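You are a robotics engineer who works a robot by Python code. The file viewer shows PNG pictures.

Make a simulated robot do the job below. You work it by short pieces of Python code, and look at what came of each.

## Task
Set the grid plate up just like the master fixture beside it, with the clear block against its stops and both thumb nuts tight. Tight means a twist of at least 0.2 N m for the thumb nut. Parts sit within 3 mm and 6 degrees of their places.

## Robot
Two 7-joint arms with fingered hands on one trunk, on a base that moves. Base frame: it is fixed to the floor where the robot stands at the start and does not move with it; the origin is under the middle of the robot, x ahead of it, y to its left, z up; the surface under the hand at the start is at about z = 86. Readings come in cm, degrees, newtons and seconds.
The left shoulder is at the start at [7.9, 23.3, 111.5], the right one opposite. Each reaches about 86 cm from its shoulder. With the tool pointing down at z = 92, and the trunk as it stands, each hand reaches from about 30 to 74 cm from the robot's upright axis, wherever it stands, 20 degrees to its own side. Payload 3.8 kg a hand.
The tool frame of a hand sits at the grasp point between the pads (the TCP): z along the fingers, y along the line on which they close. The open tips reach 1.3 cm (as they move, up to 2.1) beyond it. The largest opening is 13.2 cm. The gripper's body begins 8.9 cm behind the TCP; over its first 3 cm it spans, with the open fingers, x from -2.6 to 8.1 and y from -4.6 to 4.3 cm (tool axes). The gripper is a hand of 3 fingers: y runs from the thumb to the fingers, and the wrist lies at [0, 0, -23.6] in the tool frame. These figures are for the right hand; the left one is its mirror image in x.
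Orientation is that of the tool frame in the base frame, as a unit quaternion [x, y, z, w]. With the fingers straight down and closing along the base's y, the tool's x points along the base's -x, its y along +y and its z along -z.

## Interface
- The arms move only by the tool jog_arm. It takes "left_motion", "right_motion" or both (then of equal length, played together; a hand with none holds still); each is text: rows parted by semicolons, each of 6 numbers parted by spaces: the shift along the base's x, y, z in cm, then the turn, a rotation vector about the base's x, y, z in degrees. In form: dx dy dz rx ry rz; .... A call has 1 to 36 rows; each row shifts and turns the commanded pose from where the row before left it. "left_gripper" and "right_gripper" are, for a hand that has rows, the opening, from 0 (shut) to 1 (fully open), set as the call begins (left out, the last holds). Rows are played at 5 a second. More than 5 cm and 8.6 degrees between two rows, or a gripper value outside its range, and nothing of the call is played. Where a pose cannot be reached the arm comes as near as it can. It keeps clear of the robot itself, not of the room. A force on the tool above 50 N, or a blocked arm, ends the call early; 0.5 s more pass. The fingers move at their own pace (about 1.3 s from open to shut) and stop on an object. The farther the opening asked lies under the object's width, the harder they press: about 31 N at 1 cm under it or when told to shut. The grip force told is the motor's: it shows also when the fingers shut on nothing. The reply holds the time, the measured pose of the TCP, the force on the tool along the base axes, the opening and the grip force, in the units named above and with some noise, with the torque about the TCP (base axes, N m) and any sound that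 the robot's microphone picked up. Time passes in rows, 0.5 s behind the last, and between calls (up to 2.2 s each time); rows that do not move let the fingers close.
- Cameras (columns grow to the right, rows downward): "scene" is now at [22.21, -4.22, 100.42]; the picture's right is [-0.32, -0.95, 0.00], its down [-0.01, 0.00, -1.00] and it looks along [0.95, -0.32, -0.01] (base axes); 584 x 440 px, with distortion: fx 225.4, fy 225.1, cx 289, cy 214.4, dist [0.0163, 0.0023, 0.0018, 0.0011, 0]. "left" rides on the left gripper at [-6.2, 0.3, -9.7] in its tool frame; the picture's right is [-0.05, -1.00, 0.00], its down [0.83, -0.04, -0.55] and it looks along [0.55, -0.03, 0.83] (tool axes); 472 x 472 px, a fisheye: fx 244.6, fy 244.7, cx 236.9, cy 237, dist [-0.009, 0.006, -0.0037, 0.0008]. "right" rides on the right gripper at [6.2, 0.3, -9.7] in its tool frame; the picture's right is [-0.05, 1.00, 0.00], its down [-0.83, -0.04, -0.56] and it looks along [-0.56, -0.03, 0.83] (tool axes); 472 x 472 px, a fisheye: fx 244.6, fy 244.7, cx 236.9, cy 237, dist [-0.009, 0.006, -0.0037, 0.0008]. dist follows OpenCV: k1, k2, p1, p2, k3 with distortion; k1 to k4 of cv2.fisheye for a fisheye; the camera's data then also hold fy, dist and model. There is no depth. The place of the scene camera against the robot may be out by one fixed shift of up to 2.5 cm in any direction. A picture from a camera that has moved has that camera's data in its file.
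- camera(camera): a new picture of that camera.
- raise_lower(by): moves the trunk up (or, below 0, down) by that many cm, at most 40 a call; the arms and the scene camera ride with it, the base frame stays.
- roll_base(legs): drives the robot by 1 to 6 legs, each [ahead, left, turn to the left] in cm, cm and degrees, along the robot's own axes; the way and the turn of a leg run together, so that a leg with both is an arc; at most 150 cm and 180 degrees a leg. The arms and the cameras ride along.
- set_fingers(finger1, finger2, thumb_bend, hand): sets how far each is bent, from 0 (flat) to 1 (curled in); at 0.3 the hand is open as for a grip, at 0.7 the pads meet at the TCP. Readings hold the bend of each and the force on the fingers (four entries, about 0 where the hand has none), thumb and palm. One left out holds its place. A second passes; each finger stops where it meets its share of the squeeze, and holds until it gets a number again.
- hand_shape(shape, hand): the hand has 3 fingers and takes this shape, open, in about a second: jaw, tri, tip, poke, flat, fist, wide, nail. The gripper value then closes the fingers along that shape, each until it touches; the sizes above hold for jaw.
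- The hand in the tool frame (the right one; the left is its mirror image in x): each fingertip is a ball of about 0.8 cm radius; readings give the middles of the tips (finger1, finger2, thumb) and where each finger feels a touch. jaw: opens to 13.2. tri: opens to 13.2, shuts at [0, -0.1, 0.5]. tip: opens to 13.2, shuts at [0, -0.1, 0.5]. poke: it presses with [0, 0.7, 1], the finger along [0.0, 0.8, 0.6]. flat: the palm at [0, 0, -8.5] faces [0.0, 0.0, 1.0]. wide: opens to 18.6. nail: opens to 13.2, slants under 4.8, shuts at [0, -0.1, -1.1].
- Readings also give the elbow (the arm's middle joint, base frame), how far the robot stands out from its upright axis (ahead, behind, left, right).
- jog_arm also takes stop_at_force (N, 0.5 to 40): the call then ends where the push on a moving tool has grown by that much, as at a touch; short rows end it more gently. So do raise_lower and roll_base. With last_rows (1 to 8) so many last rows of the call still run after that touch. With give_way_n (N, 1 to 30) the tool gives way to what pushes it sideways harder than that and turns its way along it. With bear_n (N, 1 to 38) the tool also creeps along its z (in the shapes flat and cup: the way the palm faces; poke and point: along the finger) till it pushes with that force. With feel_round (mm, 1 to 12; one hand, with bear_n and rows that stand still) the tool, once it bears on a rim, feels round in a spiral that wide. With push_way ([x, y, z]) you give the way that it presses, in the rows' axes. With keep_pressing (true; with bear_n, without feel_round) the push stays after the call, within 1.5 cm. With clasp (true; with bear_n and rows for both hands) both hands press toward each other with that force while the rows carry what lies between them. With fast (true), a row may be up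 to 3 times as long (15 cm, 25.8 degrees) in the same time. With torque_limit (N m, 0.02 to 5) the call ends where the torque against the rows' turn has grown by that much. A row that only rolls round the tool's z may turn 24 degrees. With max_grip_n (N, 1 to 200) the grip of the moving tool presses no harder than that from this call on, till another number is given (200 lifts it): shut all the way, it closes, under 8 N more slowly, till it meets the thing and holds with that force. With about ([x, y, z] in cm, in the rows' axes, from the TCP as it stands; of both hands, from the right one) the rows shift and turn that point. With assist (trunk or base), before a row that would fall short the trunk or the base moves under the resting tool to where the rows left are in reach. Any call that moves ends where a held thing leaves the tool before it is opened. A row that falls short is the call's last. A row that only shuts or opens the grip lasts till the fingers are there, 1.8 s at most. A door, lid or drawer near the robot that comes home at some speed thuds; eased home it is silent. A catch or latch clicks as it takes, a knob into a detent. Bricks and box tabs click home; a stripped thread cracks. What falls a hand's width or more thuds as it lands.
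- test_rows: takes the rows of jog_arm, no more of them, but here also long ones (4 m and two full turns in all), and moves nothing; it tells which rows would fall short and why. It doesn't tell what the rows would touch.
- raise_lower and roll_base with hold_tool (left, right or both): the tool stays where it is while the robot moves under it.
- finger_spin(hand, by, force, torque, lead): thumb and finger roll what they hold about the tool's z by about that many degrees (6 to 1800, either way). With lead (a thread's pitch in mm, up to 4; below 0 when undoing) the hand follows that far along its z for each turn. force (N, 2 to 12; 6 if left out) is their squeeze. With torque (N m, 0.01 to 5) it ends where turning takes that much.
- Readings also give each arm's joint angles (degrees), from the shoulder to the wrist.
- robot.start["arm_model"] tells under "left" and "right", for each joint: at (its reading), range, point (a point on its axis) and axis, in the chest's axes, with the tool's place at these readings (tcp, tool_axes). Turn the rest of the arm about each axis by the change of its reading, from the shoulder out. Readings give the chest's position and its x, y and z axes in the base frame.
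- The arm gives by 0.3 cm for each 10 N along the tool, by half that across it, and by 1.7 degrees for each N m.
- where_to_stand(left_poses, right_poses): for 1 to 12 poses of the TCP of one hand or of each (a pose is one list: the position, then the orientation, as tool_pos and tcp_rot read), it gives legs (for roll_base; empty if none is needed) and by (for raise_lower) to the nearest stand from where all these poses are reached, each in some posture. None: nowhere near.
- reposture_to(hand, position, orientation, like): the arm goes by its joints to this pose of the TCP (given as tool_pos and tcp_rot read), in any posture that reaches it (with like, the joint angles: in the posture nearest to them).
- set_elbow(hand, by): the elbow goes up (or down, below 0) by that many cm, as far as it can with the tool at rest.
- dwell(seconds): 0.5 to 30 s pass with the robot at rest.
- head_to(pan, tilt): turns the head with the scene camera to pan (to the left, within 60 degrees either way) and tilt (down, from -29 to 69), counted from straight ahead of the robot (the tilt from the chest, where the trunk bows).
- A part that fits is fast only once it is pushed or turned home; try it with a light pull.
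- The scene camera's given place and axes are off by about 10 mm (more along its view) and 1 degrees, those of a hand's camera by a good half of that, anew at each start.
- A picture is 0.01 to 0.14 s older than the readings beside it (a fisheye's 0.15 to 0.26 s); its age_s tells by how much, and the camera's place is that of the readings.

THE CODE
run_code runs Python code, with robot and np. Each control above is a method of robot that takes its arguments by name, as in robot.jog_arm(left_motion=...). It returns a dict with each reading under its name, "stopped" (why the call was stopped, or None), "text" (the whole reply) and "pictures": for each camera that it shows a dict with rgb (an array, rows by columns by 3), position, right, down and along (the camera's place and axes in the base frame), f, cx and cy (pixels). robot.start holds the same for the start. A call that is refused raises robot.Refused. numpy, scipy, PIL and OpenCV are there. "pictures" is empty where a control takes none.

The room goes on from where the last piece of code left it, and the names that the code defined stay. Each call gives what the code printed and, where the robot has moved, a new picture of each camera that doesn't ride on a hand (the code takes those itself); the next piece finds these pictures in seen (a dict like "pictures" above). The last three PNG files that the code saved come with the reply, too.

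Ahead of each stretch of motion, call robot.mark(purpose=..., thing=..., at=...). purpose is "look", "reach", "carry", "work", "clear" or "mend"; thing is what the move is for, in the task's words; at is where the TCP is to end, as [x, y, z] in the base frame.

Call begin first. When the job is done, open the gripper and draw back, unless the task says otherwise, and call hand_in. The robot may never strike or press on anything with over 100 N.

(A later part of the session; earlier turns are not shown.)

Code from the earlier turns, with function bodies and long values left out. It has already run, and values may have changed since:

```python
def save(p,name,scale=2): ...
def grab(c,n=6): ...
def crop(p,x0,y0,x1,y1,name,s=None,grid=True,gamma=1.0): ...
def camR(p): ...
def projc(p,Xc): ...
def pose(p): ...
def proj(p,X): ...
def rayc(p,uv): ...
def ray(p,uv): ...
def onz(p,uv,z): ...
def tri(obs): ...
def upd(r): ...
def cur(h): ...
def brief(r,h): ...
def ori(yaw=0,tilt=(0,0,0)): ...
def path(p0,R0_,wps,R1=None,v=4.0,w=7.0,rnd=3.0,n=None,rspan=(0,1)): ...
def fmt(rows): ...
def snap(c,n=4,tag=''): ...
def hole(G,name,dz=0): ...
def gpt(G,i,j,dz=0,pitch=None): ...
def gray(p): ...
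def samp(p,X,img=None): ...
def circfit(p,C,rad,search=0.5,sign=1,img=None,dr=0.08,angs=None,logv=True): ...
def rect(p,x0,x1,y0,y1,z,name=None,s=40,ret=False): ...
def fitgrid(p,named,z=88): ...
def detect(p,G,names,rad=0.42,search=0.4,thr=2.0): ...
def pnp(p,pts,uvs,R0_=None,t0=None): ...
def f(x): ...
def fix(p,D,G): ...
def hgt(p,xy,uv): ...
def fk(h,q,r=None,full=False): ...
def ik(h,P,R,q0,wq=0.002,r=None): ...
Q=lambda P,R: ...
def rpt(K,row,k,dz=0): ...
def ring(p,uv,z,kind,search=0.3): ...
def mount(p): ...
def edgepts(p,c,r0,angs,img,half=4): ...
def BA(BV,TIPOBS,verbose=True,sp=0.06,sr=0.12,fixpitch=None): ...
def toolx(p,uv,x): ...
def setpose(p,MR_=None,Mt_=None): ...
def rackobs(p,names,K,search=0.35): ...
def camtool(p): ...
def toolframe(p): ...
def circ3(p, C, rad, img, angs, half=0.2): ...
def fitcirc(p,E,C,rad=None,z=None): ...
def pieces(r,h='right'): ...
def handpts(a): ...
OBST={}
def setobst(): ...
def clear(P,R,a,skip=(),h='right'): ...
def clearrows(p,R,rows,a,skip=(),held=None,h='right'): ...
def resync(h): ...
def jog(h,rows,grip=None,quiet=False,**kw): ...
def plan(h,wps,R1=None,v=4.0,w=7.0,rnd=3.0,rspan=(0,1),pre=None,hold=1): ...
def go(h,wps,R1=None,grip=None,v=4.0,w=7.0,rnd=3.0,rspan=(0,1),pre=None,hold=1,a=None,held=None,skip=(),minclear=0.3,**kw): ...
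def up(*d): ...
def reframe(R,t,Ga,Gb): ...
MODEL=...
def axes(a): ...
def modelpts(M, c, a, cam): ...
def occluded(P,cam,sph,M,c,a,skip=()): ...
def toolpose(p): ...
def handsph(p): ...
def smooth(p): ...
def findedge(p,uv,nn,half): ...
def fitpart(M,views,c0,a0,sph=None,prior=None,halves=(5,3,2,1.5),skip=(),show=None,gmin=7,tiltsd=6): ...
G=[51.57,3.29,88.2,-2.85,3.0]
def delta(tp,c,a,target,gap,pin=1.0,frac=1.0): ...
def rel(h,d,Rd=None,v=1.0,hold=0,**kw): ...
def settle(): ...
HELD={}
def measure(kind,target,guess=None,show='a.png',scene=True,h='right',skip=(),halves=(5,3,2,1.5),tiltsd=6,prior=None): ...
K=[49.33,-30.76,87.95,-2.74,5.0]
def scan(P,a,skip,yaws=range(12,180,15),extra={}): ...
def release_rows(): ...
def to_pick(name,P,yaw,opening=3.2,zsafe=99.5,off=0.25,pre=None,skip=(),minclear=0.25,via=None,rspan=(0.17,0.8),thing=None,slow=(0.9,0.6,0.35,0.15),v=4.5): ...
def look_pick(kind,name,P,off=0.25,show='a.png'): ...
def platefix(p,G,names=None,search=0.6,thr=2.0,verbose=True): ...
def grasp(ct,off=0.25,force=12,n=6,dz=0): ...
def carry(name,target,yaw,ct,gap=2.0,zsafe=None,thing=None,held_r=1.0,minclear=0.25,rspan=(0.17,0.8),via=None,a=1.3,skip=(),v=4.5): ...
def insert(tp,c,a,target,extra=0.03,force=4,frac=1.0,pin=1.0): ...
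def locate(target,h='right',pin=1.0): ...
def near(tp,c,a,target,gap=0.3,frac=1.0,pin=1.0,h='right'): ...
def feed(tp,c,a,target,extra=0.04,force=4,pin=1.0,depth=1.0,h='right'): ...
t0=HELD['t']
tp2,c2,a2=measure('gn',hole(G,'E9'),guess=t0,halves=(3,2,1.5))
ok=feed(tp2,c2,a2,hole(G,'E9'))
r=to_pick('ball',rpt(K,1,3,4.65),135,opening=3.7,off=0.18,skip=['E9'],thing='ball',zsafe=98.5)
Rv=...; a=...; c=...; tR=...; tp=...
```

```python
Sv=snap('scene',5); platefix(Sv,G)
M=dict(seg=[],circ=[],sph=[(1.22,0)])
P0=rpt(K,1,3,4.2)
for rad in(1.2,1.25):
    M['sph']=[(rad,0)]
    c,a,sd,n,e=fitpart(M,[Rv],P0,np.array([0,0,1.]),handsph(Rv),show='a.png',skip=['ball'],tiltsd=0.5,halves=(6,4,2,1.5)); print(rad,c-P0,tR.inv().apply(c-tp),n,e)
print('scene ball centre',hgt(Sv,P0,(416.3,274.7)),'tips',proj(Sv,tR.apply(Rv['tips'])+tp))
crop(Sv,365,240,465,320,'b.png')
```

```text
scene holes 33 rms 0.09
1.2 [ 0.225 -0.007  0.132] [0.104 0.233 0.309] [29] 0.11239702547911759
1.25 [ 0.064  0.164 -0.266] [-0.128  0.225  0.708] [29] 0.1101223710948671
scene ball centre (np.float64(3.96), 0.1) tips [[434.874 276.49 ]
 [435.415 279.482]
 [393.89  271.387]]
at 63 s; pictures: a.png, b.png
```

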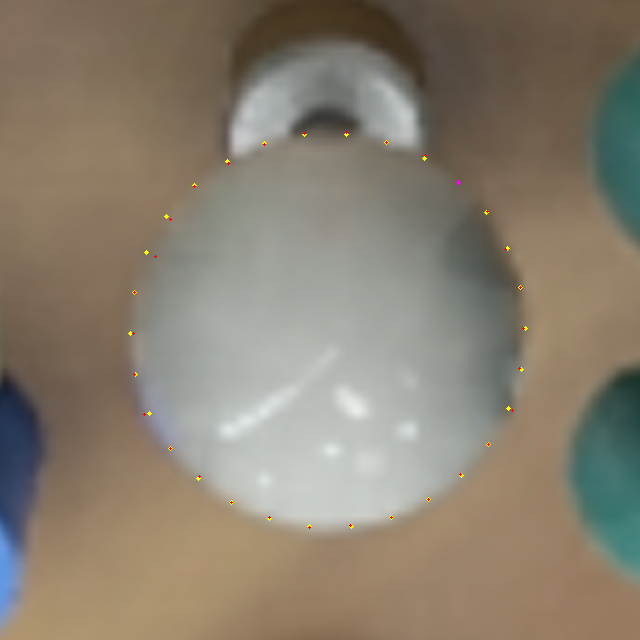

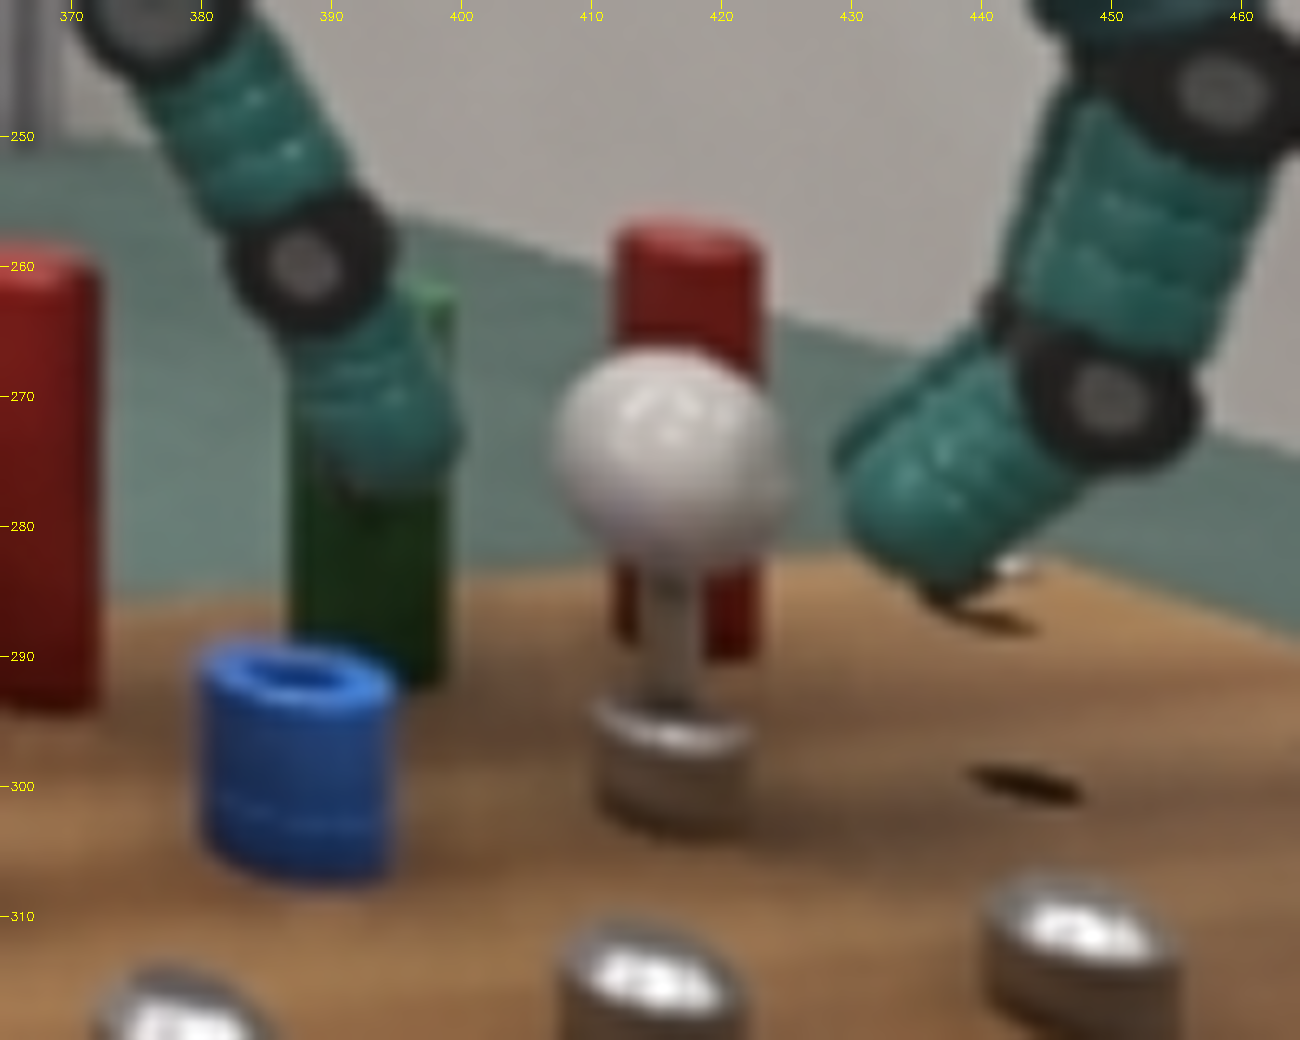

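```python
ct=np.array([0.02,0.22,4.64])
if grasp(ct,off=0.2,force=12,n=7):
    HELD['t']=(np.array([0,0.2,ct[2]]),np.array([0,0.0,-1]))
    r=carry('ball',hole(G,'E9',5),135,HELD['t'][0],thing='ball onto the green standoff at E9',held_r=0.75,a=1.6,rspan=(0,1))
    if r:
        MODEL['s']=dict(seg=[(0.48,-1,0),(0.74,0,1.0),(0.25,1.2,3.0)],circ=[(0.74,0,'bot'),(0.48,-1,'bot')],sph=[(1.21,4.2)])
        tp,c,a=measure('s',hole(G,'E9',5),halves=(4,3,2,1.5)); save(HELD['v'][0],'b.png',2)
```

```text
t 65.5 stopped: None | pos [ 49.6  -30.59  92.79] z [-0.008  0.001 -1.   ] y [-0.711 -0.704  0.005] | F [-0.2, 0.5, 0.6] T [0.02, -0.02, -0.03] | w 1.6 g 11.7 | J [102.4, 83.8, -70.5, 104.2, -79.8, 89.9, -0.2]
   >> right joints allow a turn about the tool's z of: [170.0, -170.0]
tips [[1.19, 1.66, 0.55], [-1.12, 1.75, 0.51], [0.05, -1.64, 0.34]] ff [5.2, 6.0, 0.1, 0.0, 11.2, 0.0] touch [[0.77, 1.17, 0.62], [-0.87, 1.27, 0.63], [0.07, -0.99, 0.55]] meanF [-0.08, 0.01, -0.24]
rows 15 clear (1.85, 'g3', 0) every row is in reach
t 68.6 stopped: None | pos [ 55.56  -8.96 100.93] z [-0.008  0.001 -1.   ] y [-0.711 -0.704  0.005] | F [0.1, -0.1, -1.0] T [-0.01, 0.0, -0.01] | w 1.6 g 12.5 | J [119.8, 48.2, -70.7, 78.9, -78.8, 100.5, 14.1]
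   >> right joints allow a turn about the tool's z of: [160.0, -180.0]
tips [[1.19, 1.66, 0.55], [-1.12, 1.75, 0.51], [0.05, -1.64, 0.34]] ff [5.3, 6.1, 0.0, 0.0, 11.0, 0.0] touch [[0.79, 1.28, 0.51], [-0.86, 1.28, 0.57], [0.0, -1.02, 0.44]] meanF [-0.07, 0.21, -0.73]
holes 25 tool [ 55.531  -8.918 100.968] read-tool [ 0.029 -0.042 -0.038] | in tool [-0.015  0.075  4.762] [-0.02   0.036 -0.999] | n [51, 76] e 0.20 sd [0.008 0.007 0.011 0.003 0.003]
axis tilt deg [-1.788 -0.586] PIN TIP - target [-0.01  -0.035  2.007]
at 69 s; pictures: scene, a.png, b.png
```

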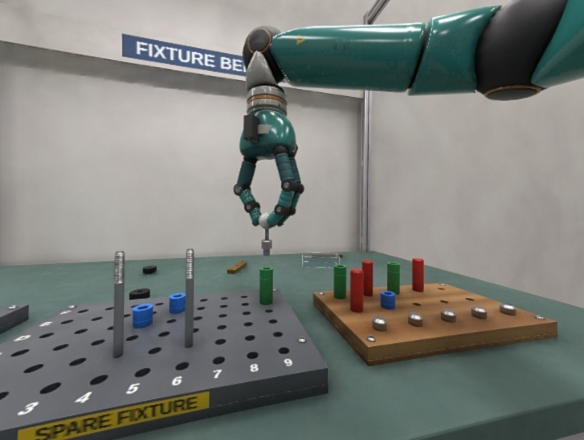

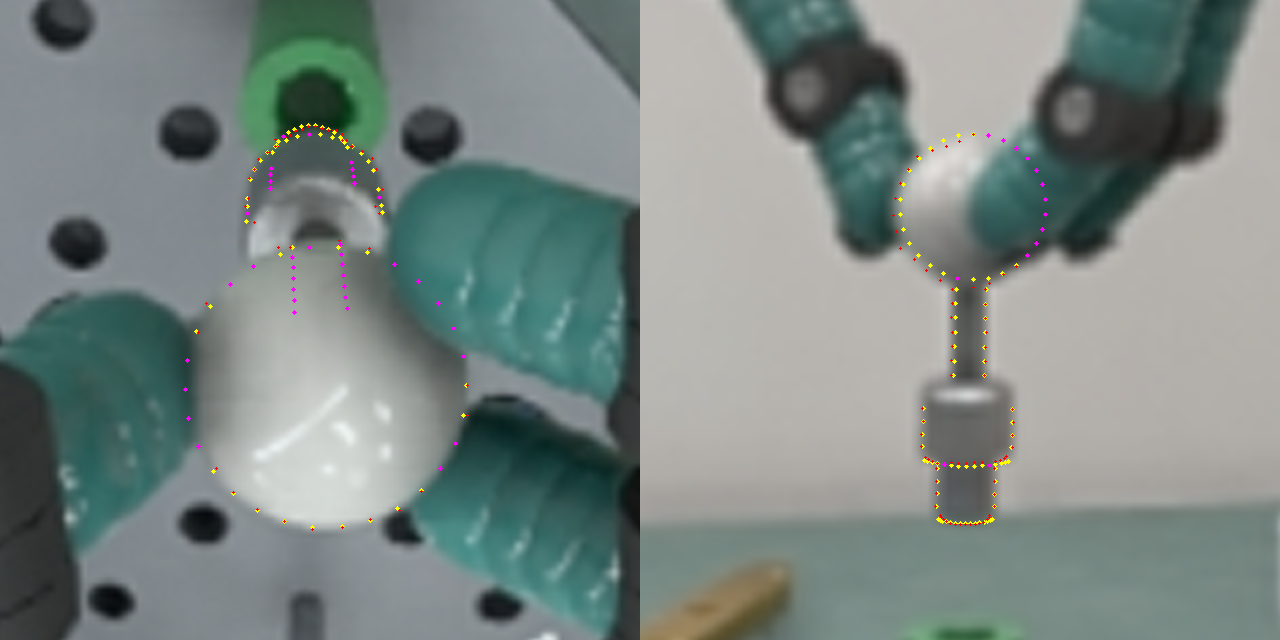

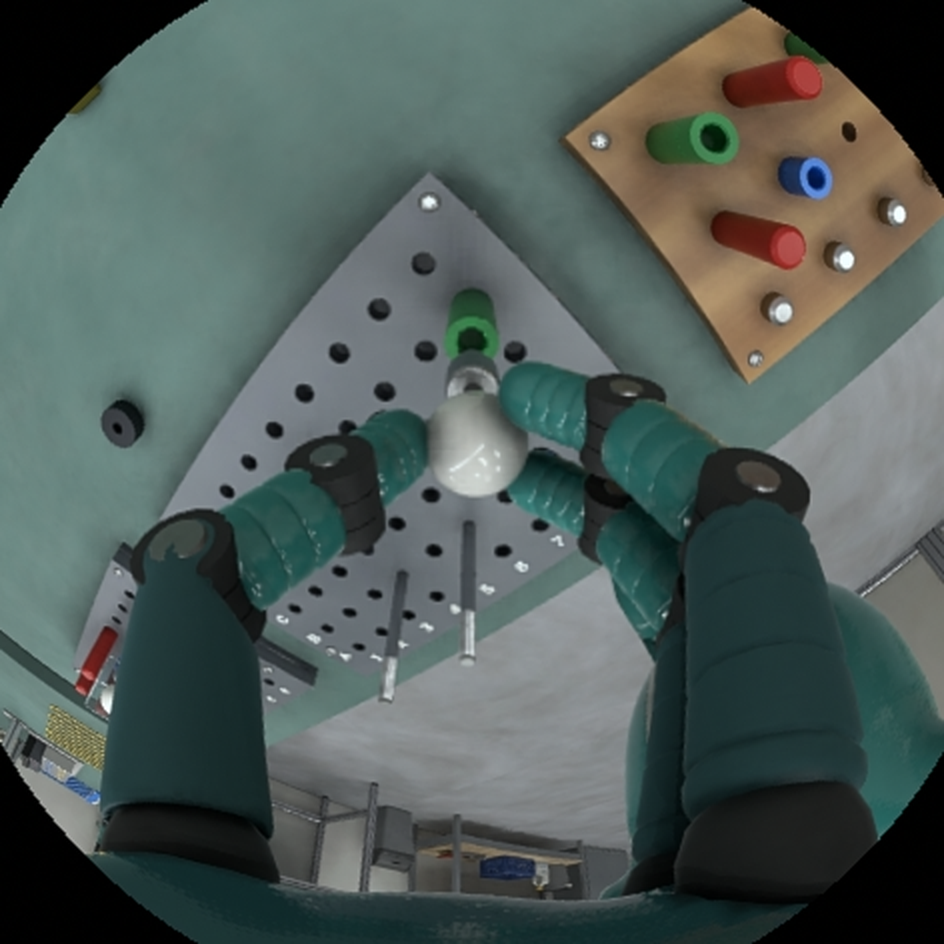

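```python
def socket(kind,name,vs,show='b.png'):
    P=hole(G,name); M=MODEL[kind+'0']
    c,a,sd,n,e=fitpart(M,vs,P,np.array([0,0,1.]),handsph(vs[0]),prior=lambda c,a:[(c[2]-P[2])/0.03,(c[0]-P[0])/0.06,(c[1]-P[1])/0.06],show=show,skip=[name],tiltsd=0.5,halves=(2,1.5))
    top=c+a*MODEL[kind]['H']; print('socket',name,'off nominal',top-hole(G,name,MODEL[kind]['H']),n,'e %.2f'%e); top[2]=P[2]+MODEL[kind]['H']; return top
T=socket('g','E9',HELD['v'])
tp,c,a=near(tp,c,a,T,0.35)
e=c-a-T
if np.hypot(*e[:2])<0.2 and e[2]>0.1:
    print(feed(tp,c,a,T)); tp,c,a=locate(T)
```

```text
socket E9 off nominal [-0.032 -0.048  0.017] [85, 82] e 0.22
holes 23 tool [55.764 -8.78  99.252] tilt [-0.079 -0.312] PIN TIP - target [0.083 0.123 0.296]
t 72.5 stopped: None | pos [55.87 -8.9  97.79] z [-0.036 -0.004 -0.999] y [-0.71  -0.704  0.029] | F [-0.1, -1.1, 1.4] T [0.03, 0.01, 0.04] | w 1.65 g 12.1 | J [119.2, 47.7, -73.7, 78.4, -78.1, 98.0, 13.3]
   >> right joints allow a turn about the tool's z of: [160.0, -180.0]
tips [[1.19, 1.66, 0.55], [-1.2, 1.72, 0.5], [0.05, -1.64, 0.34]] ff [5.4, 7.2, 0.1, 0.0, 12.0, 0.0] touch [[0.74, 1.09, 0.49], [-0.79, 1.3, 0.55], [-0.07, -1.04, 0.5]] meanF [-0.09, -0.23, 1.12]
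sank 1.47 of 1.30
True
holes 23 tool [55.789 -8.869 97.87 ] tilt [-0.149 -0.359] PIN TIP - target [ 0.115  0.039 -1.086]
at 73 s; pictures: scene, b.png
```

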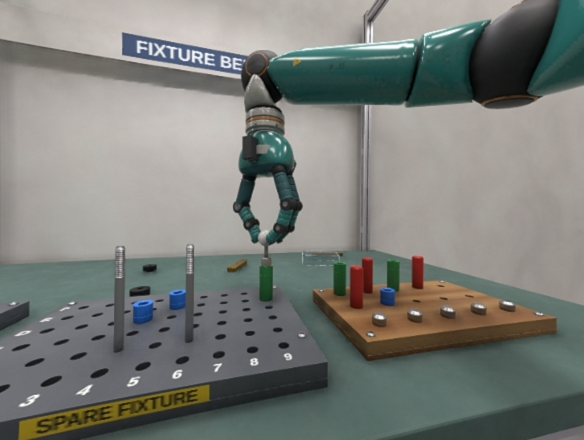

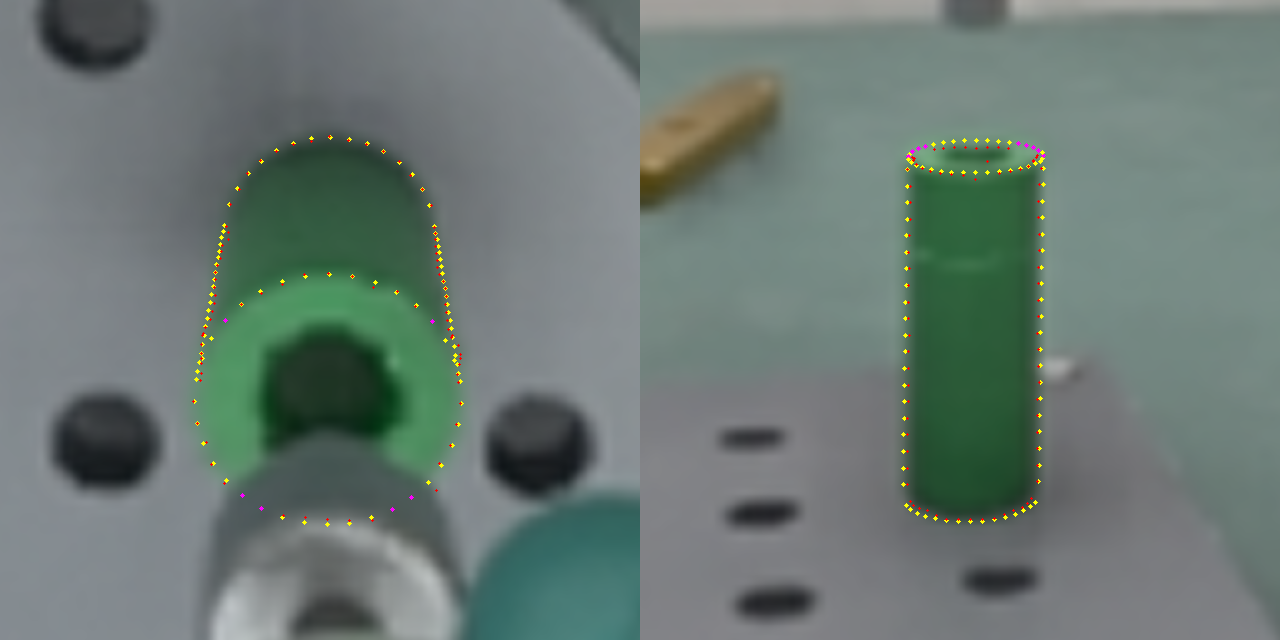

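```python
OBST['E9']=(hole(G,'E9'),1.25,G[2]+10.45)
print('b4',scan(rpt(K,1,4,1.75),2.4,['b4'],yaws=range(118,146,4)))
r=to_pick('b4',rpt(K,1,4,1.75),130,opening=3.2,skip=['E9'],thing='third blue standoff',zsafe=102,pre=up(0.05,0,0,0.4,0.9,1.3))
if r: ct,Rv=look_pick('b','b4',rpt(K,1,4)); pieces(r)
```

```text
b4 118:0.5(r4) 122:0.6(n4) 126:0.7(g5) 130:0.7(g5) 134:0.7(g5) 138:0.7(g5) 142:0.8(g5)
rows 22 clear (0.43, 'g5', 18) every row is in reach
t 77.9 stopped: None | pos [ 49.87 -25.84  89.65] z [-0.003  0.004 -1.   ] y [-0.768 -0.641 -0.   ] | F [-0.2, -0.2, -0.4] T [0.04, 0.04, -0.01] | w 3.13 g 0.2 | J [101.7, 77.1, -72.4, 105.9, -83.1, 86.6, 12.3]
   >> right joints allow a turn about the tool's z of: [160.0, -180.0]
in tool [-0.23   0.128  1.75 ] n [66] e 0.11 sd [0.011 0.015 0.023] c-P [ 0.05   0.027 -0.049]
tips [[1.23, 2.41, 0.54], [-1.23, 2.38, 0.42], [0.0, -2.47, 0.43]] ff [0.0, 0.0, 0.0, 0.0, 0.0, 0.1] touch None meanF [-0.39, 0.02, -0.33]
at 78 s; pictures: scene, a.png
```

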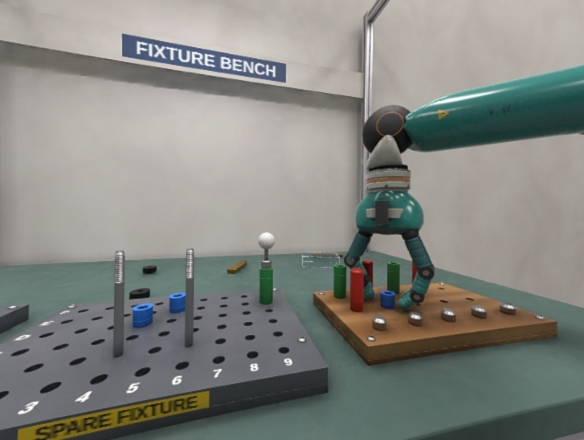

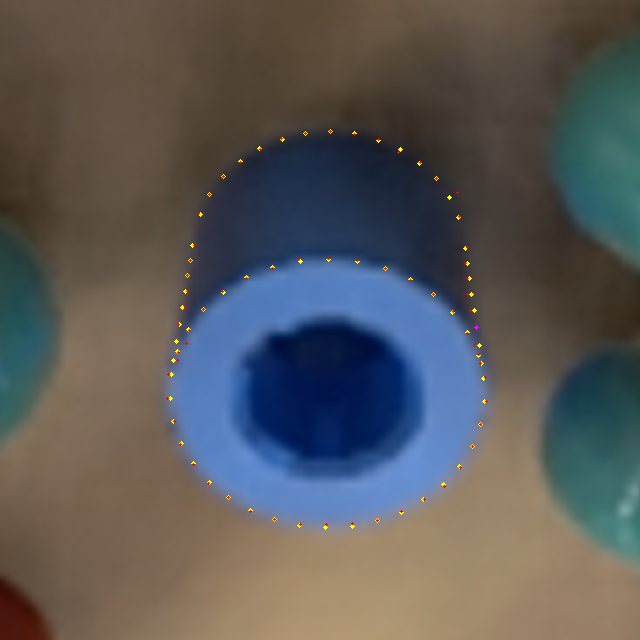

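```python
def place(kind,T,frac=1.0):
    tp,c,a=measure(kind,T)
    e=c-a-T
    if np.hypot(*e[:2])>0.8 or np.degrees(np.hypot(*a[:2]))>7: print('CHECK'); return False
    tp,c,a=near(tp,c,a,T,0.35,frac)
    e=c-a-T
    if np.hypot(*e[:2])>0.22 or e[2]<0.08: print('CHECK2'); return False
    ok=feed(tp,c,a,T); locate(T); return ok
ct=ct+[0.04,0,-0.07]
if grasp(ct,off=0.2):
    HELD['t']=(np.array([0.03,0.18,ct[2]]),np.array([0,0.0,-1]))
    r=carry('b4',hole(G,'D6'),42,HELD['t'][0],thing='blue standoff to D6',zsafe=102.3,rspan=(0.25,0.75))
    if r: print(place('b',hole(G,'D6')))
```

```text
t 79.6 stopped: None | pos [ 49.81 -25.52  89.72] z [-0.003  0.004 -1.   ] y [-0.768 -0.641 -0.   ] | F [-0.6, -0.2, -0.1] T [0.02, -0.01, 0.01] | w 0.87 g 11.9 | J [101.7, 76.9, -72.4, 106.0, -83.2, 86.7, 12.7]
   >> right joints allow a turn about the tool's z of: [160.0, -180.0]
tips [[1.21, 1.28, 0.53], [-1.18, 1.38, 0.47], [-0.03, -1.18, 0.32]] ff [6.0, 5.2, 0.1, 0.1, 10.5, 0.0] touch [[0.73, 0.93, 0.56], [-0.82, 0.9, 0.46], [0.06, -0.53, 0.41]] meanF [-0.2, 0.1, 0.05]
rows 32 clear (1.03, 'g5', 0) every row is in reach
t 86.1 stopped: None | pos [53.02  0.14 92.76] z [ 0.009  0.005 -1.   ] y [-0.67   0.742 -0.002] | F [-0.7, 0.1, -0.1] T [-0.01, -0.03, 0.04] | w 0.87 g 11.5 | J [120.5, 37.9, -81.5, 81.5, -78.9, 86.9, 117.3]
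   >> right joints allow a turn about the tool's z of: [80.0, -290.0]
tips [[1.21, 1.28, 0.53], [-1.17, 1.27, 0.51], [-0.03, -1.18, 0.32]] ff [6.2, 5.8, 0.0, 0.0, 10.9, 0.1] touch [[0.69, 0.95, 0.56], [-0.8, 0.92, 0.53], [0.01, -0.6, 0.35]] meanF [0.01, 0.04, -0.29]
holes 29 tool [52.96   0.2   92.876] read-tool [ 0.06  -0.06  -0.116] | in tool [-0.04   0.286  1.637] [ 0.017  0.022 -1.   ] | n [28, 33] e 0.19 sd [0.019 0.009 0.015 0.009 0.005]
axis tilt deg [-1.883 -0.015] PIN TIP - target [-0.079  0.229  2.039]
holes 27 tool [53.218 -0.05  91.249] tilt [ 0.086 -0.094] PIN TIP - target [ 0.089 -0.018  0.419]
t 90.0 stopped: None | pos [53.15 -0.17 89.92] z [-0.026  0.005 -1.   ] y [-0.668  0.744  0.021] | F [0.1, 0.1, 1.2] T [0.03, 0.0, 0.02] | w 0.91 g 8.1 | J [117.6, 36.8, -82.4, 79.7, -79.4, 85.4, 115.6]
   >> right joints allow a turn about the tool's z of: [60.0, -280.0]
tips [[1.21, 1.28, 0.53], [-1.17, 1.27, 0.51], [0.02, -1.29, 0.48]] ff [4.9, 4.8, 0.0, 0.0, 7.7, 0.1] touch [[0.76, 0.97, 0.56], [-0.69, 0.92, 0.58], [0.0, -0.53, 0.44]] meanF [-0.32, 0.12, 0.99]
sank 1.31 of 1.42
holes 26 tool [53.143 -0.031 89.866] tilt [ 0.057 -0.089] PIN TIP - target [ 0.015  0.002 -0.965]
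True
at 90 s; pictures: scene, a.png
```

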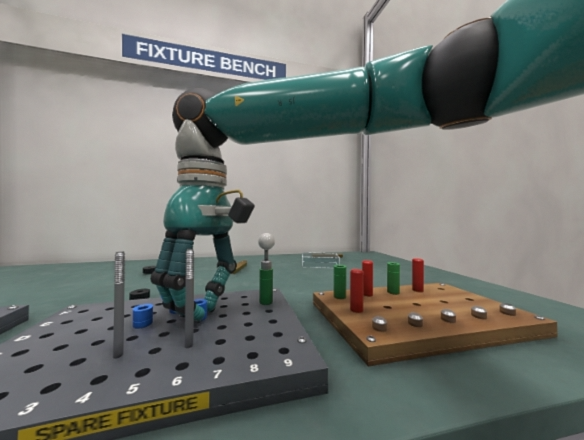

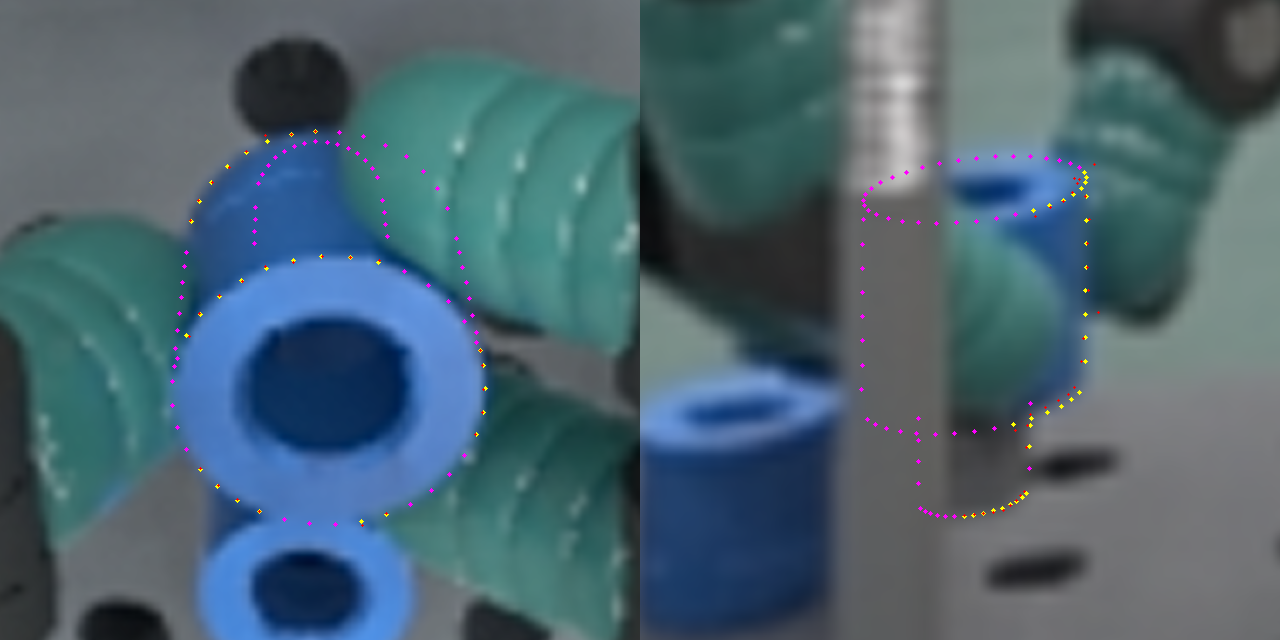

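```python
OBST['D6']=(hole(G,'D6'),1.0,G[2]+2)
for hz in(4.0,4.5):
    print('g3',scan(rpt(K,2,3,hz),2.4,['g3'],yaws=range(30,100,6)))
    print('g5',scan(rpt(K,2,5,hz),2.4,['g5'],yaws=range(18,60,4)))
    print('A4',scan(hole(G,'A4',hz),2.4,[],yaws=range(14,54,4)))
    print('A6',scan(hole(G,'A6',hz),2.4,[],yaws=range(14,54,4),extra={'A4':(hole(G,'A4'),1,G[2]+5)}))
```

```text
g3 30:-0.4(r4) 36:-0.0(r4) 42:0.4(r4) 48:0.8(r4) 54:1.1(r4) 60:1.5(r4) 66:1.8(r4) 72:2.0(r4) 78:2.3(r4) 84:2.6(r4) 90:2.6(r2) 96:2.3(r2)
g5 18:0.0(r4) 22:0.3(r4) 26:0.5(r4) 30:0.8(r4) 34:0.9(r5) 38:0.7(r5) 42:0.4(r5) 46:0.1(r5) 50:-0.1(r5) 54:-0.4(r5) 58:-0.6(r5)
A4 14:0.7(studB6) 18:0.6(studB6) 22:0.5(studB6) 26:0.5(studB6) 30:0.6(studB6) 34:0.7(studB6) 38:0.9(studB6) 42:0.9(studB4) 46:0.7(studB4) 50:0.5(studB4)
A6 14:0.3(A4) 18:0.3(A4) 22:0.4(A4) 26:0.5(A4) 30:0.6(A4) 34:0.8(A4) 38:0.9(A4) 42:0.9(studB6) 46:0.7(studB6) 50:0.5(studB6)
g3 30:-0.3(r4) 36:0.0(r4) 42:0.4(r4) 48:0.8(r4) 54:1.1(r4) 60:1.5(r4) 66:1.8(r4) 72:2.0(r4) 78:2.3(r4) 84:2.6(r4) 90:2.6(r2) 96:2.3(r2)
g5 18:0.1(r4) 22:0.3(r4) 26:0.6(r4) 30:0.8(r4) 34:0.9(r5) 38:0.7(r5) 42:0.4(r5) 46:0.2(r5) 50:-0.1(r5) 54:-0.3(r5) 58:-0.5(r5)
A4 14:0.7(studB6) 18:0.6(studB6) 22:0.5(studB6) 26:0.5(studB6) 30:0.6(studB6) 34:0.7(studB6) 38:0.9(studB6) 42:0.9(studB4) 46:0.7(studB4) 50:0.5(studB4)
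A6 14:0.6(A4) 18:0.6(A4) 22:0.6(A4) 26:0.7(A4) 30:0.8(A4) 34:0.9(A4) 38:1.1(studB6) 42:0.9(studB6) 46:0.7(studB6) 50:0.5(studB6)
at 90 s; pictures: none, as the robot has not moved
```

```python
def cycle(name,kind,row,k,hz,yawp,target,yawt,thing,prev,zs1=101.5,zs2=None,opening=3.2,off=0.2,rs1=(0.2,0.8),rs2=(0.25,0.75),via=None,held_r=1.0):
    r=to_pick(name,rpt(K,row,k,hz),yawp,opening=opening,off=off,skip=[prev],thing=thing,zsafe=zs1,rspan=rs1,pre=up(0.05,0,0.05,0.4,0.9))
    if not r or r['stopped']: return False
    ct,Rv=look_pick(kind,name,rpt(K,row,k),show='c.png'); ct=ct+[0.04,0,-0.07]
    if np.hypot(ct[0],ct[1]-off)>0.45 or abs(ct[2]-hz)>0.4: print('CHECK pick'); HELD['ct']=ct; return False
    if not grasp(ct,off=off): return False
    HELD['t']=(np.array([0.02,off,ct[2]]),np.array([0,0.0,-1]))
    r=carry(name,hole(G,target),yawt,HELD['t'][0],thing=thing+' to '+target,zsafe=zs2 or 99.6+1+hz,rspan=rs2,via=via,held_r=held_r)
    if not r or r['stopped']: return False
    ok=place(kind,hole(G,target))
    if ok: OBST[target]=(hole(G,target),1.0 if kind!='r' else 0.9,G[2]+MODEL[kind]['H'])
    return ok
print(cycle('g3','g',2,3,4.5,62,'A4',40,'green standoff','D6',zs2=104.6))
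```

```text
rows 25 clear (1.06, 'E9', 10) every row is in reach
t 96.0 stopped: None | pos [ 54.43 -31.07  92.51] z [ 0.004  0.005 -1.   ] y [-0.882  0.472 -0.001] | F [0.3, 0.1, 0.3] T [0.01, 0.03, -0.02] | w 3.21 g 0.1 | J [108.9, 78.5, -79.2, 92.2, -79.1, 87.3, 66.0]
   >> right joints allow a turn about the tool's z of: [100.0, -240.0]
in tool [-0.159  0.132  4.618] n [86] e 0.18 sd [0.011 0.011 0.03 ] c-P [ 0.083  0.154 -0.057]
t 97.9 stopped: None | pos [ 54.56 -31.    92.54] z [ 0.001  0.005 -1.   ] y [-0.882  0.472  0.001] | F [0.3, 0.7, -0.4] T [0.01, 0.02, 0.05] | w 1.36 g 11.8 | J [109.0, 78.3, -79.2, 91.9, -79.1, 87.3, 66.0]
   >> right joints allow a turn about the tool's z of: [100.0, -240.0]
tips [[1.21, 1.36, 0.47], [-1.24, 1.19, 0.36], [0.01, -1.21, 0.36]] ff [6.0, 4.7, 0.0, 0.1, 8.4, 0.0] touch [[0.84, 1.05, 0.49], [-0.78, 0.98, 0.51], [-0.05, -0.66, 0.33]] meanF [-0.21, 0.05, 0.23]
rows 21 clear (0.84, 'studB4', 16) every row is in reach
t 102.2 stopped: None | pos [44.41  6.55 95.81] z [ 0.002  0.005 -1.   ] y [-0.643  0.766  0.002] | F [-0.3, 0.0, -0.5] T [-0.02, 0.02, -0.01] | w 1.34 g 12.2 | J [127.4, 32.6, -81.4, 91.0, -73.9, 85.9, 135.1]
   >> right joints allow a turn about the tool's z of: [40.0, -310.0]
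tips [[1.22, 1.43, 0.37], [-1.24, 1.19, 0.36], [0.01, -1.21, 0.36]] ff [6.3, 4.6, 0.0, 0.0, 8.8, 0.0] touch [[0.79, 0.88, 0.43], [-0.67, 1.0, 0.46], [-0.15, -0.6, 0.34]] meanF [-0.05, -0.31, -0.25]
holes 32 tool [44.386  6.634 95.951] read-tool [ 0.024 -0.084 -0.141] | in tool [0.02  0.125 4.507] [-0.009  0.048 -0.999] | n [53, 69] e 0.24 sd [0.009 0.007 0.011 0.002 0.002]
axis tilt deg [-1.369  2.218] PIN TIP - target [0.088 0.036 2.246]
holes 27 tool [44.476  6.316 94.015] tilt [-0.155  0.193] PIN TIP - target [ 0.062 -0.087  0.318]
t 105.5 stopped: stopped in row 6 (right hand): the force on the tool changed by as much as was asked; the commanded pose now lies on the row's line, as far along as the tool got | pos [44.46  6.23 93.67] z [-0.016  0.039 -0.999] y [-0.641  0.767  0.04 ] | F [-1.3, 0.0, 1.1] T [-0.05, 0.03, 0.03] | w 1.24 g 12.1 | J [124.5, 33.6, -81.7, 92.5, -75.2, 83.0, 134.8]
   >> right joints allow a turn about the tool's z of: [40.0, -300.0]
   >> stopped in row 6 (right hand): the force on the tool changed by as much as was asked; the commanded pose now lies on the row's line, as far along as the tool got
tips [[1.2, 1.24, 0.44], [-1.24, 1.19, 0.36], [-0.07, -1.34, 0.35]] ff [6.4, 4.7, 0.0, 0.1, 9.1, 0.0] touch [[0.77, 0.87, 0.5], [-0.7, 0.9, 0.53], [-0.17, -0.58, 0.39]] meanF None
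sank 0.24 of 1.32
holes 28 tool [44.408  6.463 93.78 ] tilt [-0.168  0.168] PIN TIP - target [-0.005  0.063  0.084]
False
at 106 s; pictures: scene, c.png, a.png
```

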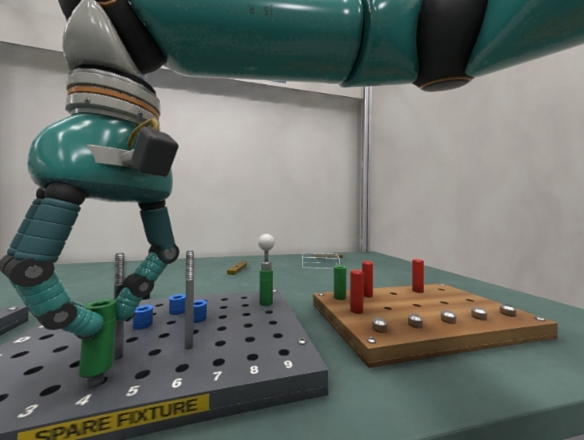

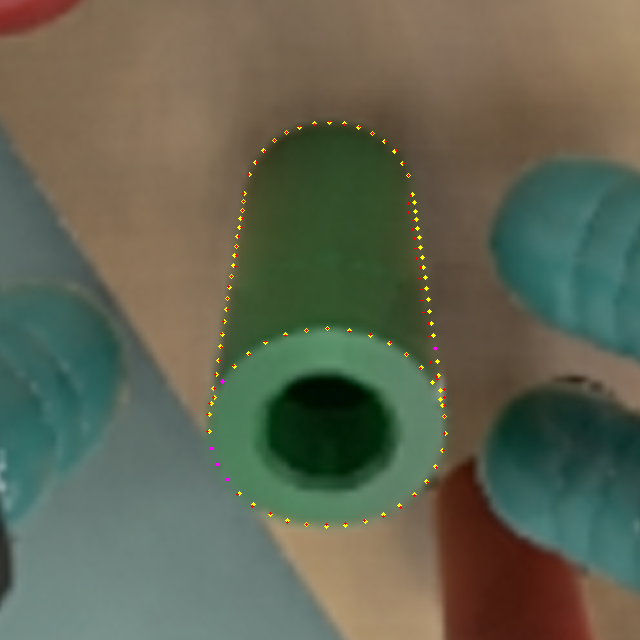

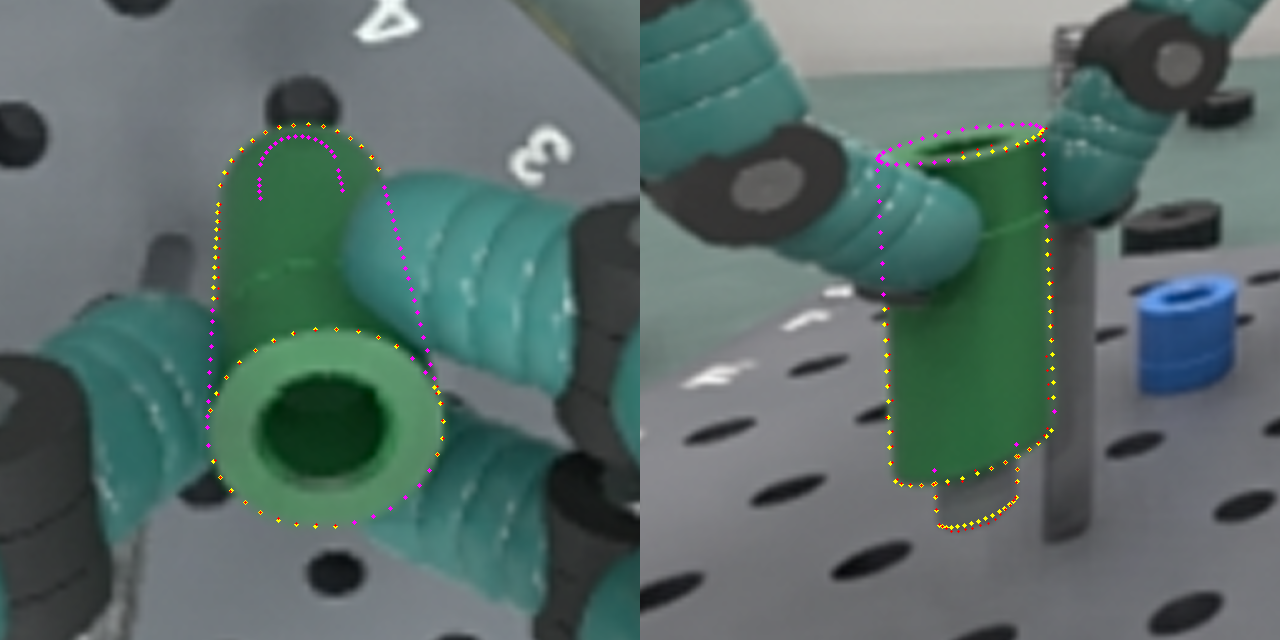

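```python
T=hole(G,'A4'); t0=HELD['t']
tp1,c1,a1=measure('gn',T,guess=t0,scene=False,halves=(3,2,1.5))
tp,c,a=measure('gn',T,guess=t0,halves=(3,2,1.5))
crop(HELD['v'][1],70,350,130,400,'b.png',gamma=0.7)
```

```text
holes 28 tool [44.408  6.463 93.78 ] read-tool [ 0.052 -0.233 -0.11 ] | in tool [0.065 0.271 4.514] [-0.024  0.002 -1.   ] | n [54] e 0.10 sd [0.021 0.013 0.041 0.003 0.003]
axis tilt deg [ 2.145 -1.317] PIN TIP - target [-0.174  0.172  0.083]
holes 28 tool [44.408  6.463 93.779] read-tool [ 0.052 -0.233 -0.109] | in tool [0.056 0.252 4.467] [-0.017  0.005 -1.   ] | n [55, 56] e 0.19 sd [0.017 0.009 0.011 0.003 0.002]
axis tilt deg [ 1.706 -1.433] PIN TIP - target [-0.145  0.164  0.128]
at 106 s; pictures: a.png, b.png
```

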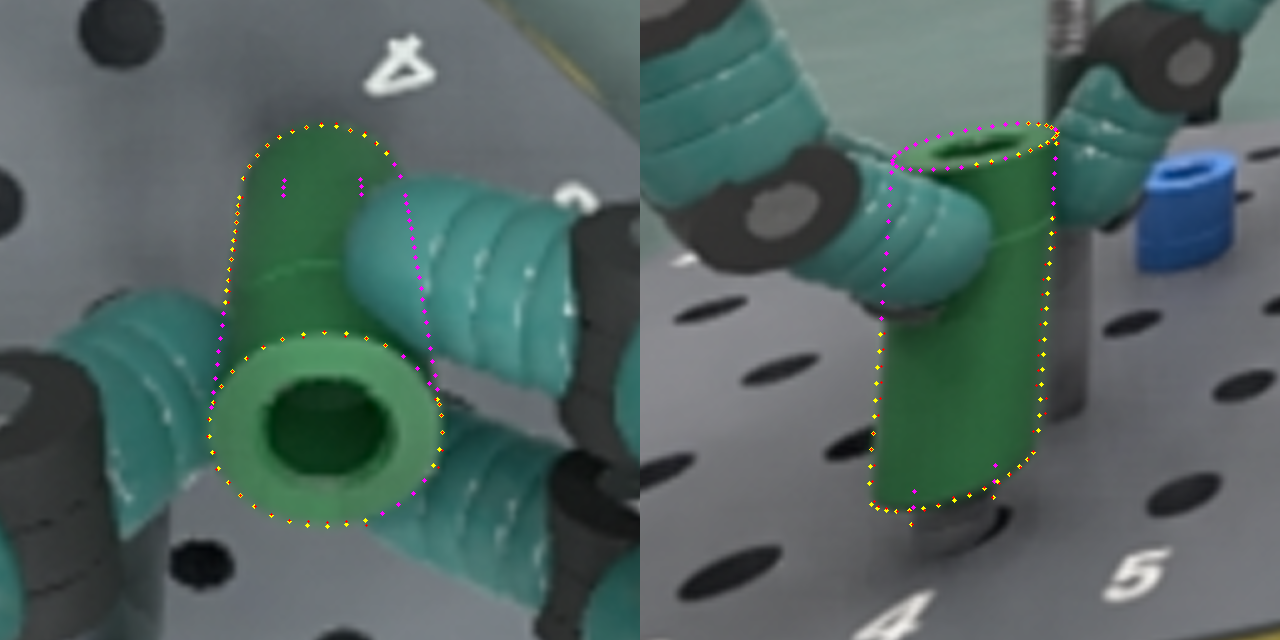

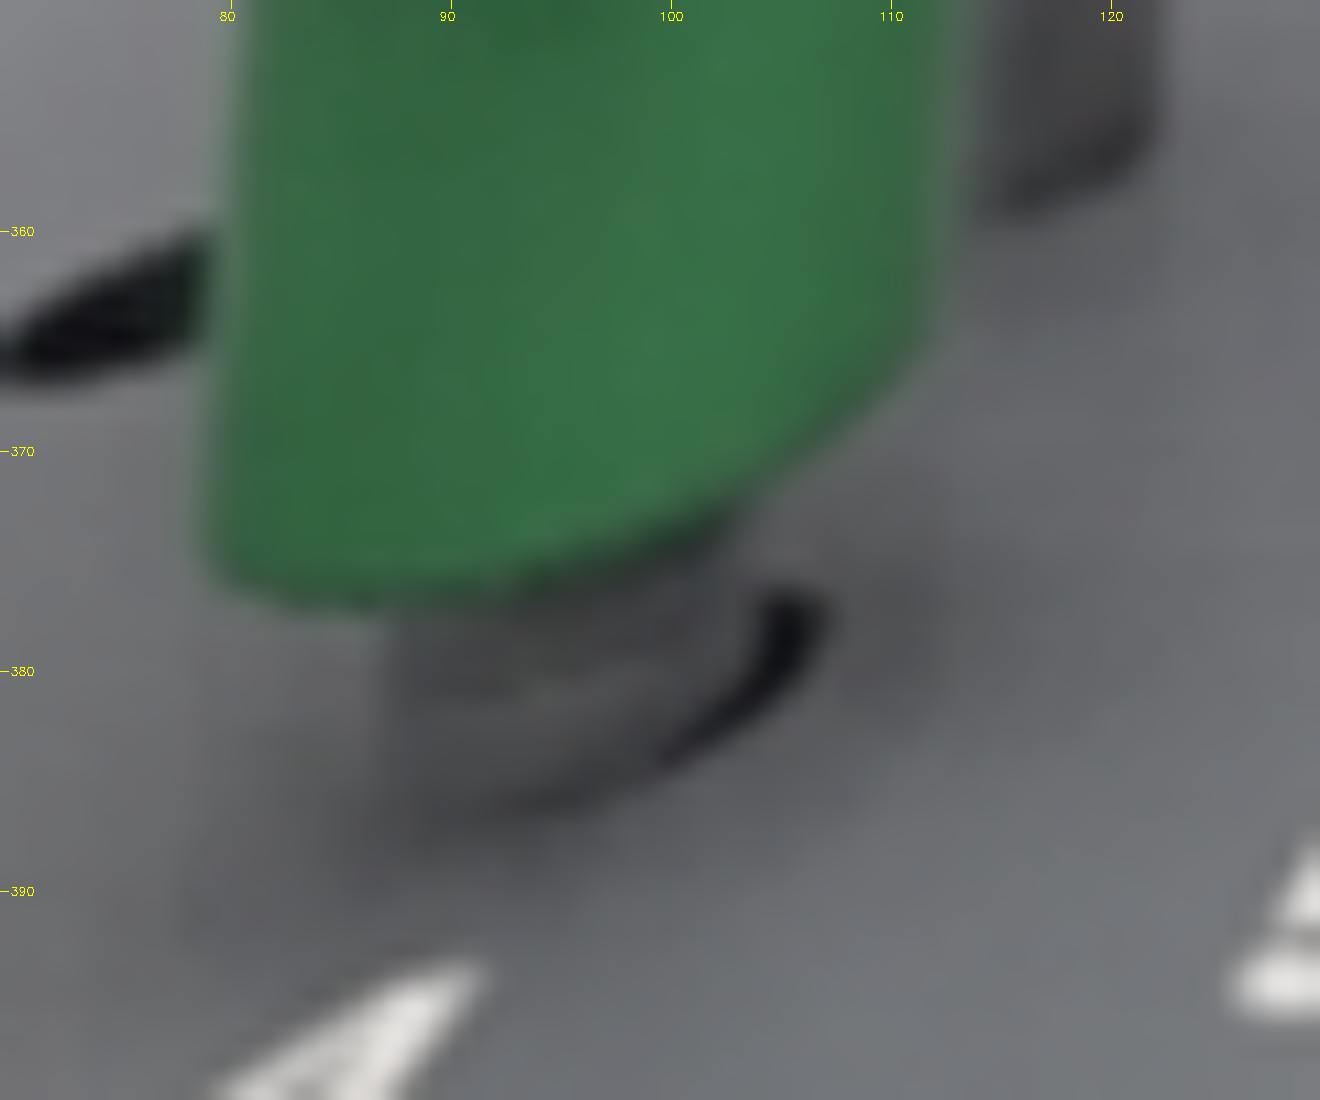

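```python
def near2(kind,tp,c,a,T,gap=0.35,frac=1.0,hold=4):
    d,Rd=delta(tp,c,a,T,gap,1.0,frac); r=rel('right',d,Rd,v=0.8,hold=hold,quiet=True); pieces(r)
    return measure(kind+'n',T,halves=(3,2,1.5))
robot.mark(purpose="mend", thing="green standoff into A4", at=[44.5,6.3,92.7])
tp,c,a=near2('g',tp,c,a,T,0.25)
e=c-a-T
if np.hypot(*e[:2])<0.2 and e[2]>0.08:
    robot.mark(purpose="carry", thing="green standoff into A4", at=[44.5,6.3,92.7])
    print(feed(tp,c,a,T)); locate(T)
```

```text
tips [[1.2, 1.24, 0.44], [-1.24, 1.19, 0.36], [-0.07, -1.34, 0.35]] ff [6.3, 4.5, 0.1, 0.0, 8.5, 0.0] touch [[0.82, 0.85, 0.5], [-0.68, 0.95, 0.52], [-0.12, -0.6, 0.42]] meanF [0.1, -0.15, -0.57]
holes 29 tool [44.306  6.371 93.879] read-tool [ 0.074 -0.001 -0.079] | in tool [0.045 0.267 4.465] [-0.011 -0.001 -1.   ] | n [55, 55] e 0.20 sd [0.019 0.01  0.012 0.003 0.002]
axis tilt deg [ 0.421 -0.547] PIN TIP - target [-0.125 -0.032  0.217]
t 109.2 stopped: stopped in row 10 (right hand): the force on the tool changed by as much as was asked; the commanded pose now lies on the row's line, as far along as the tool got | pos [44.34  6.26 92.68] z [ 0.007  0.017 -1.   ] y [-0.641  0.767  0.009] | F [0.7, -0.9, 0.5] T [0.0, -0.02, 0.01] | w 1.24 g 11.7 | J [124.4, 32.8, -82.9, 93.2, -77.0, 82.5, 136.3]
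   >> right joints allow a turn about the tool's z of: [80.0, -310.0]
   >> stopped in row 10 (right hand): the force on the tool changed by as much as was asked; the commanded pose now lies on the row's line, as far along as the tool got
tips [[1.2, 1.24, 0.44], [-1.24, 1.19, 0.36], [0.08, -1.21, 0.26]] ff [6.7, 4.9, 0.0, 0.0, 9.4, 0.0] touch [[0.89, 0.86, 0.5], [-0.7, 1.0, 0.5], [-0.04, -0.65, 0.44]] meanF None
sank 1.12 of 1.22
True
holes 26 tool [44.358  6.439 92.718] tilt [ 0.395 -0.636] PIN TIP - target [-0.071  0.045 -0.944]
at 109 s; pictures: scene, a.png
```

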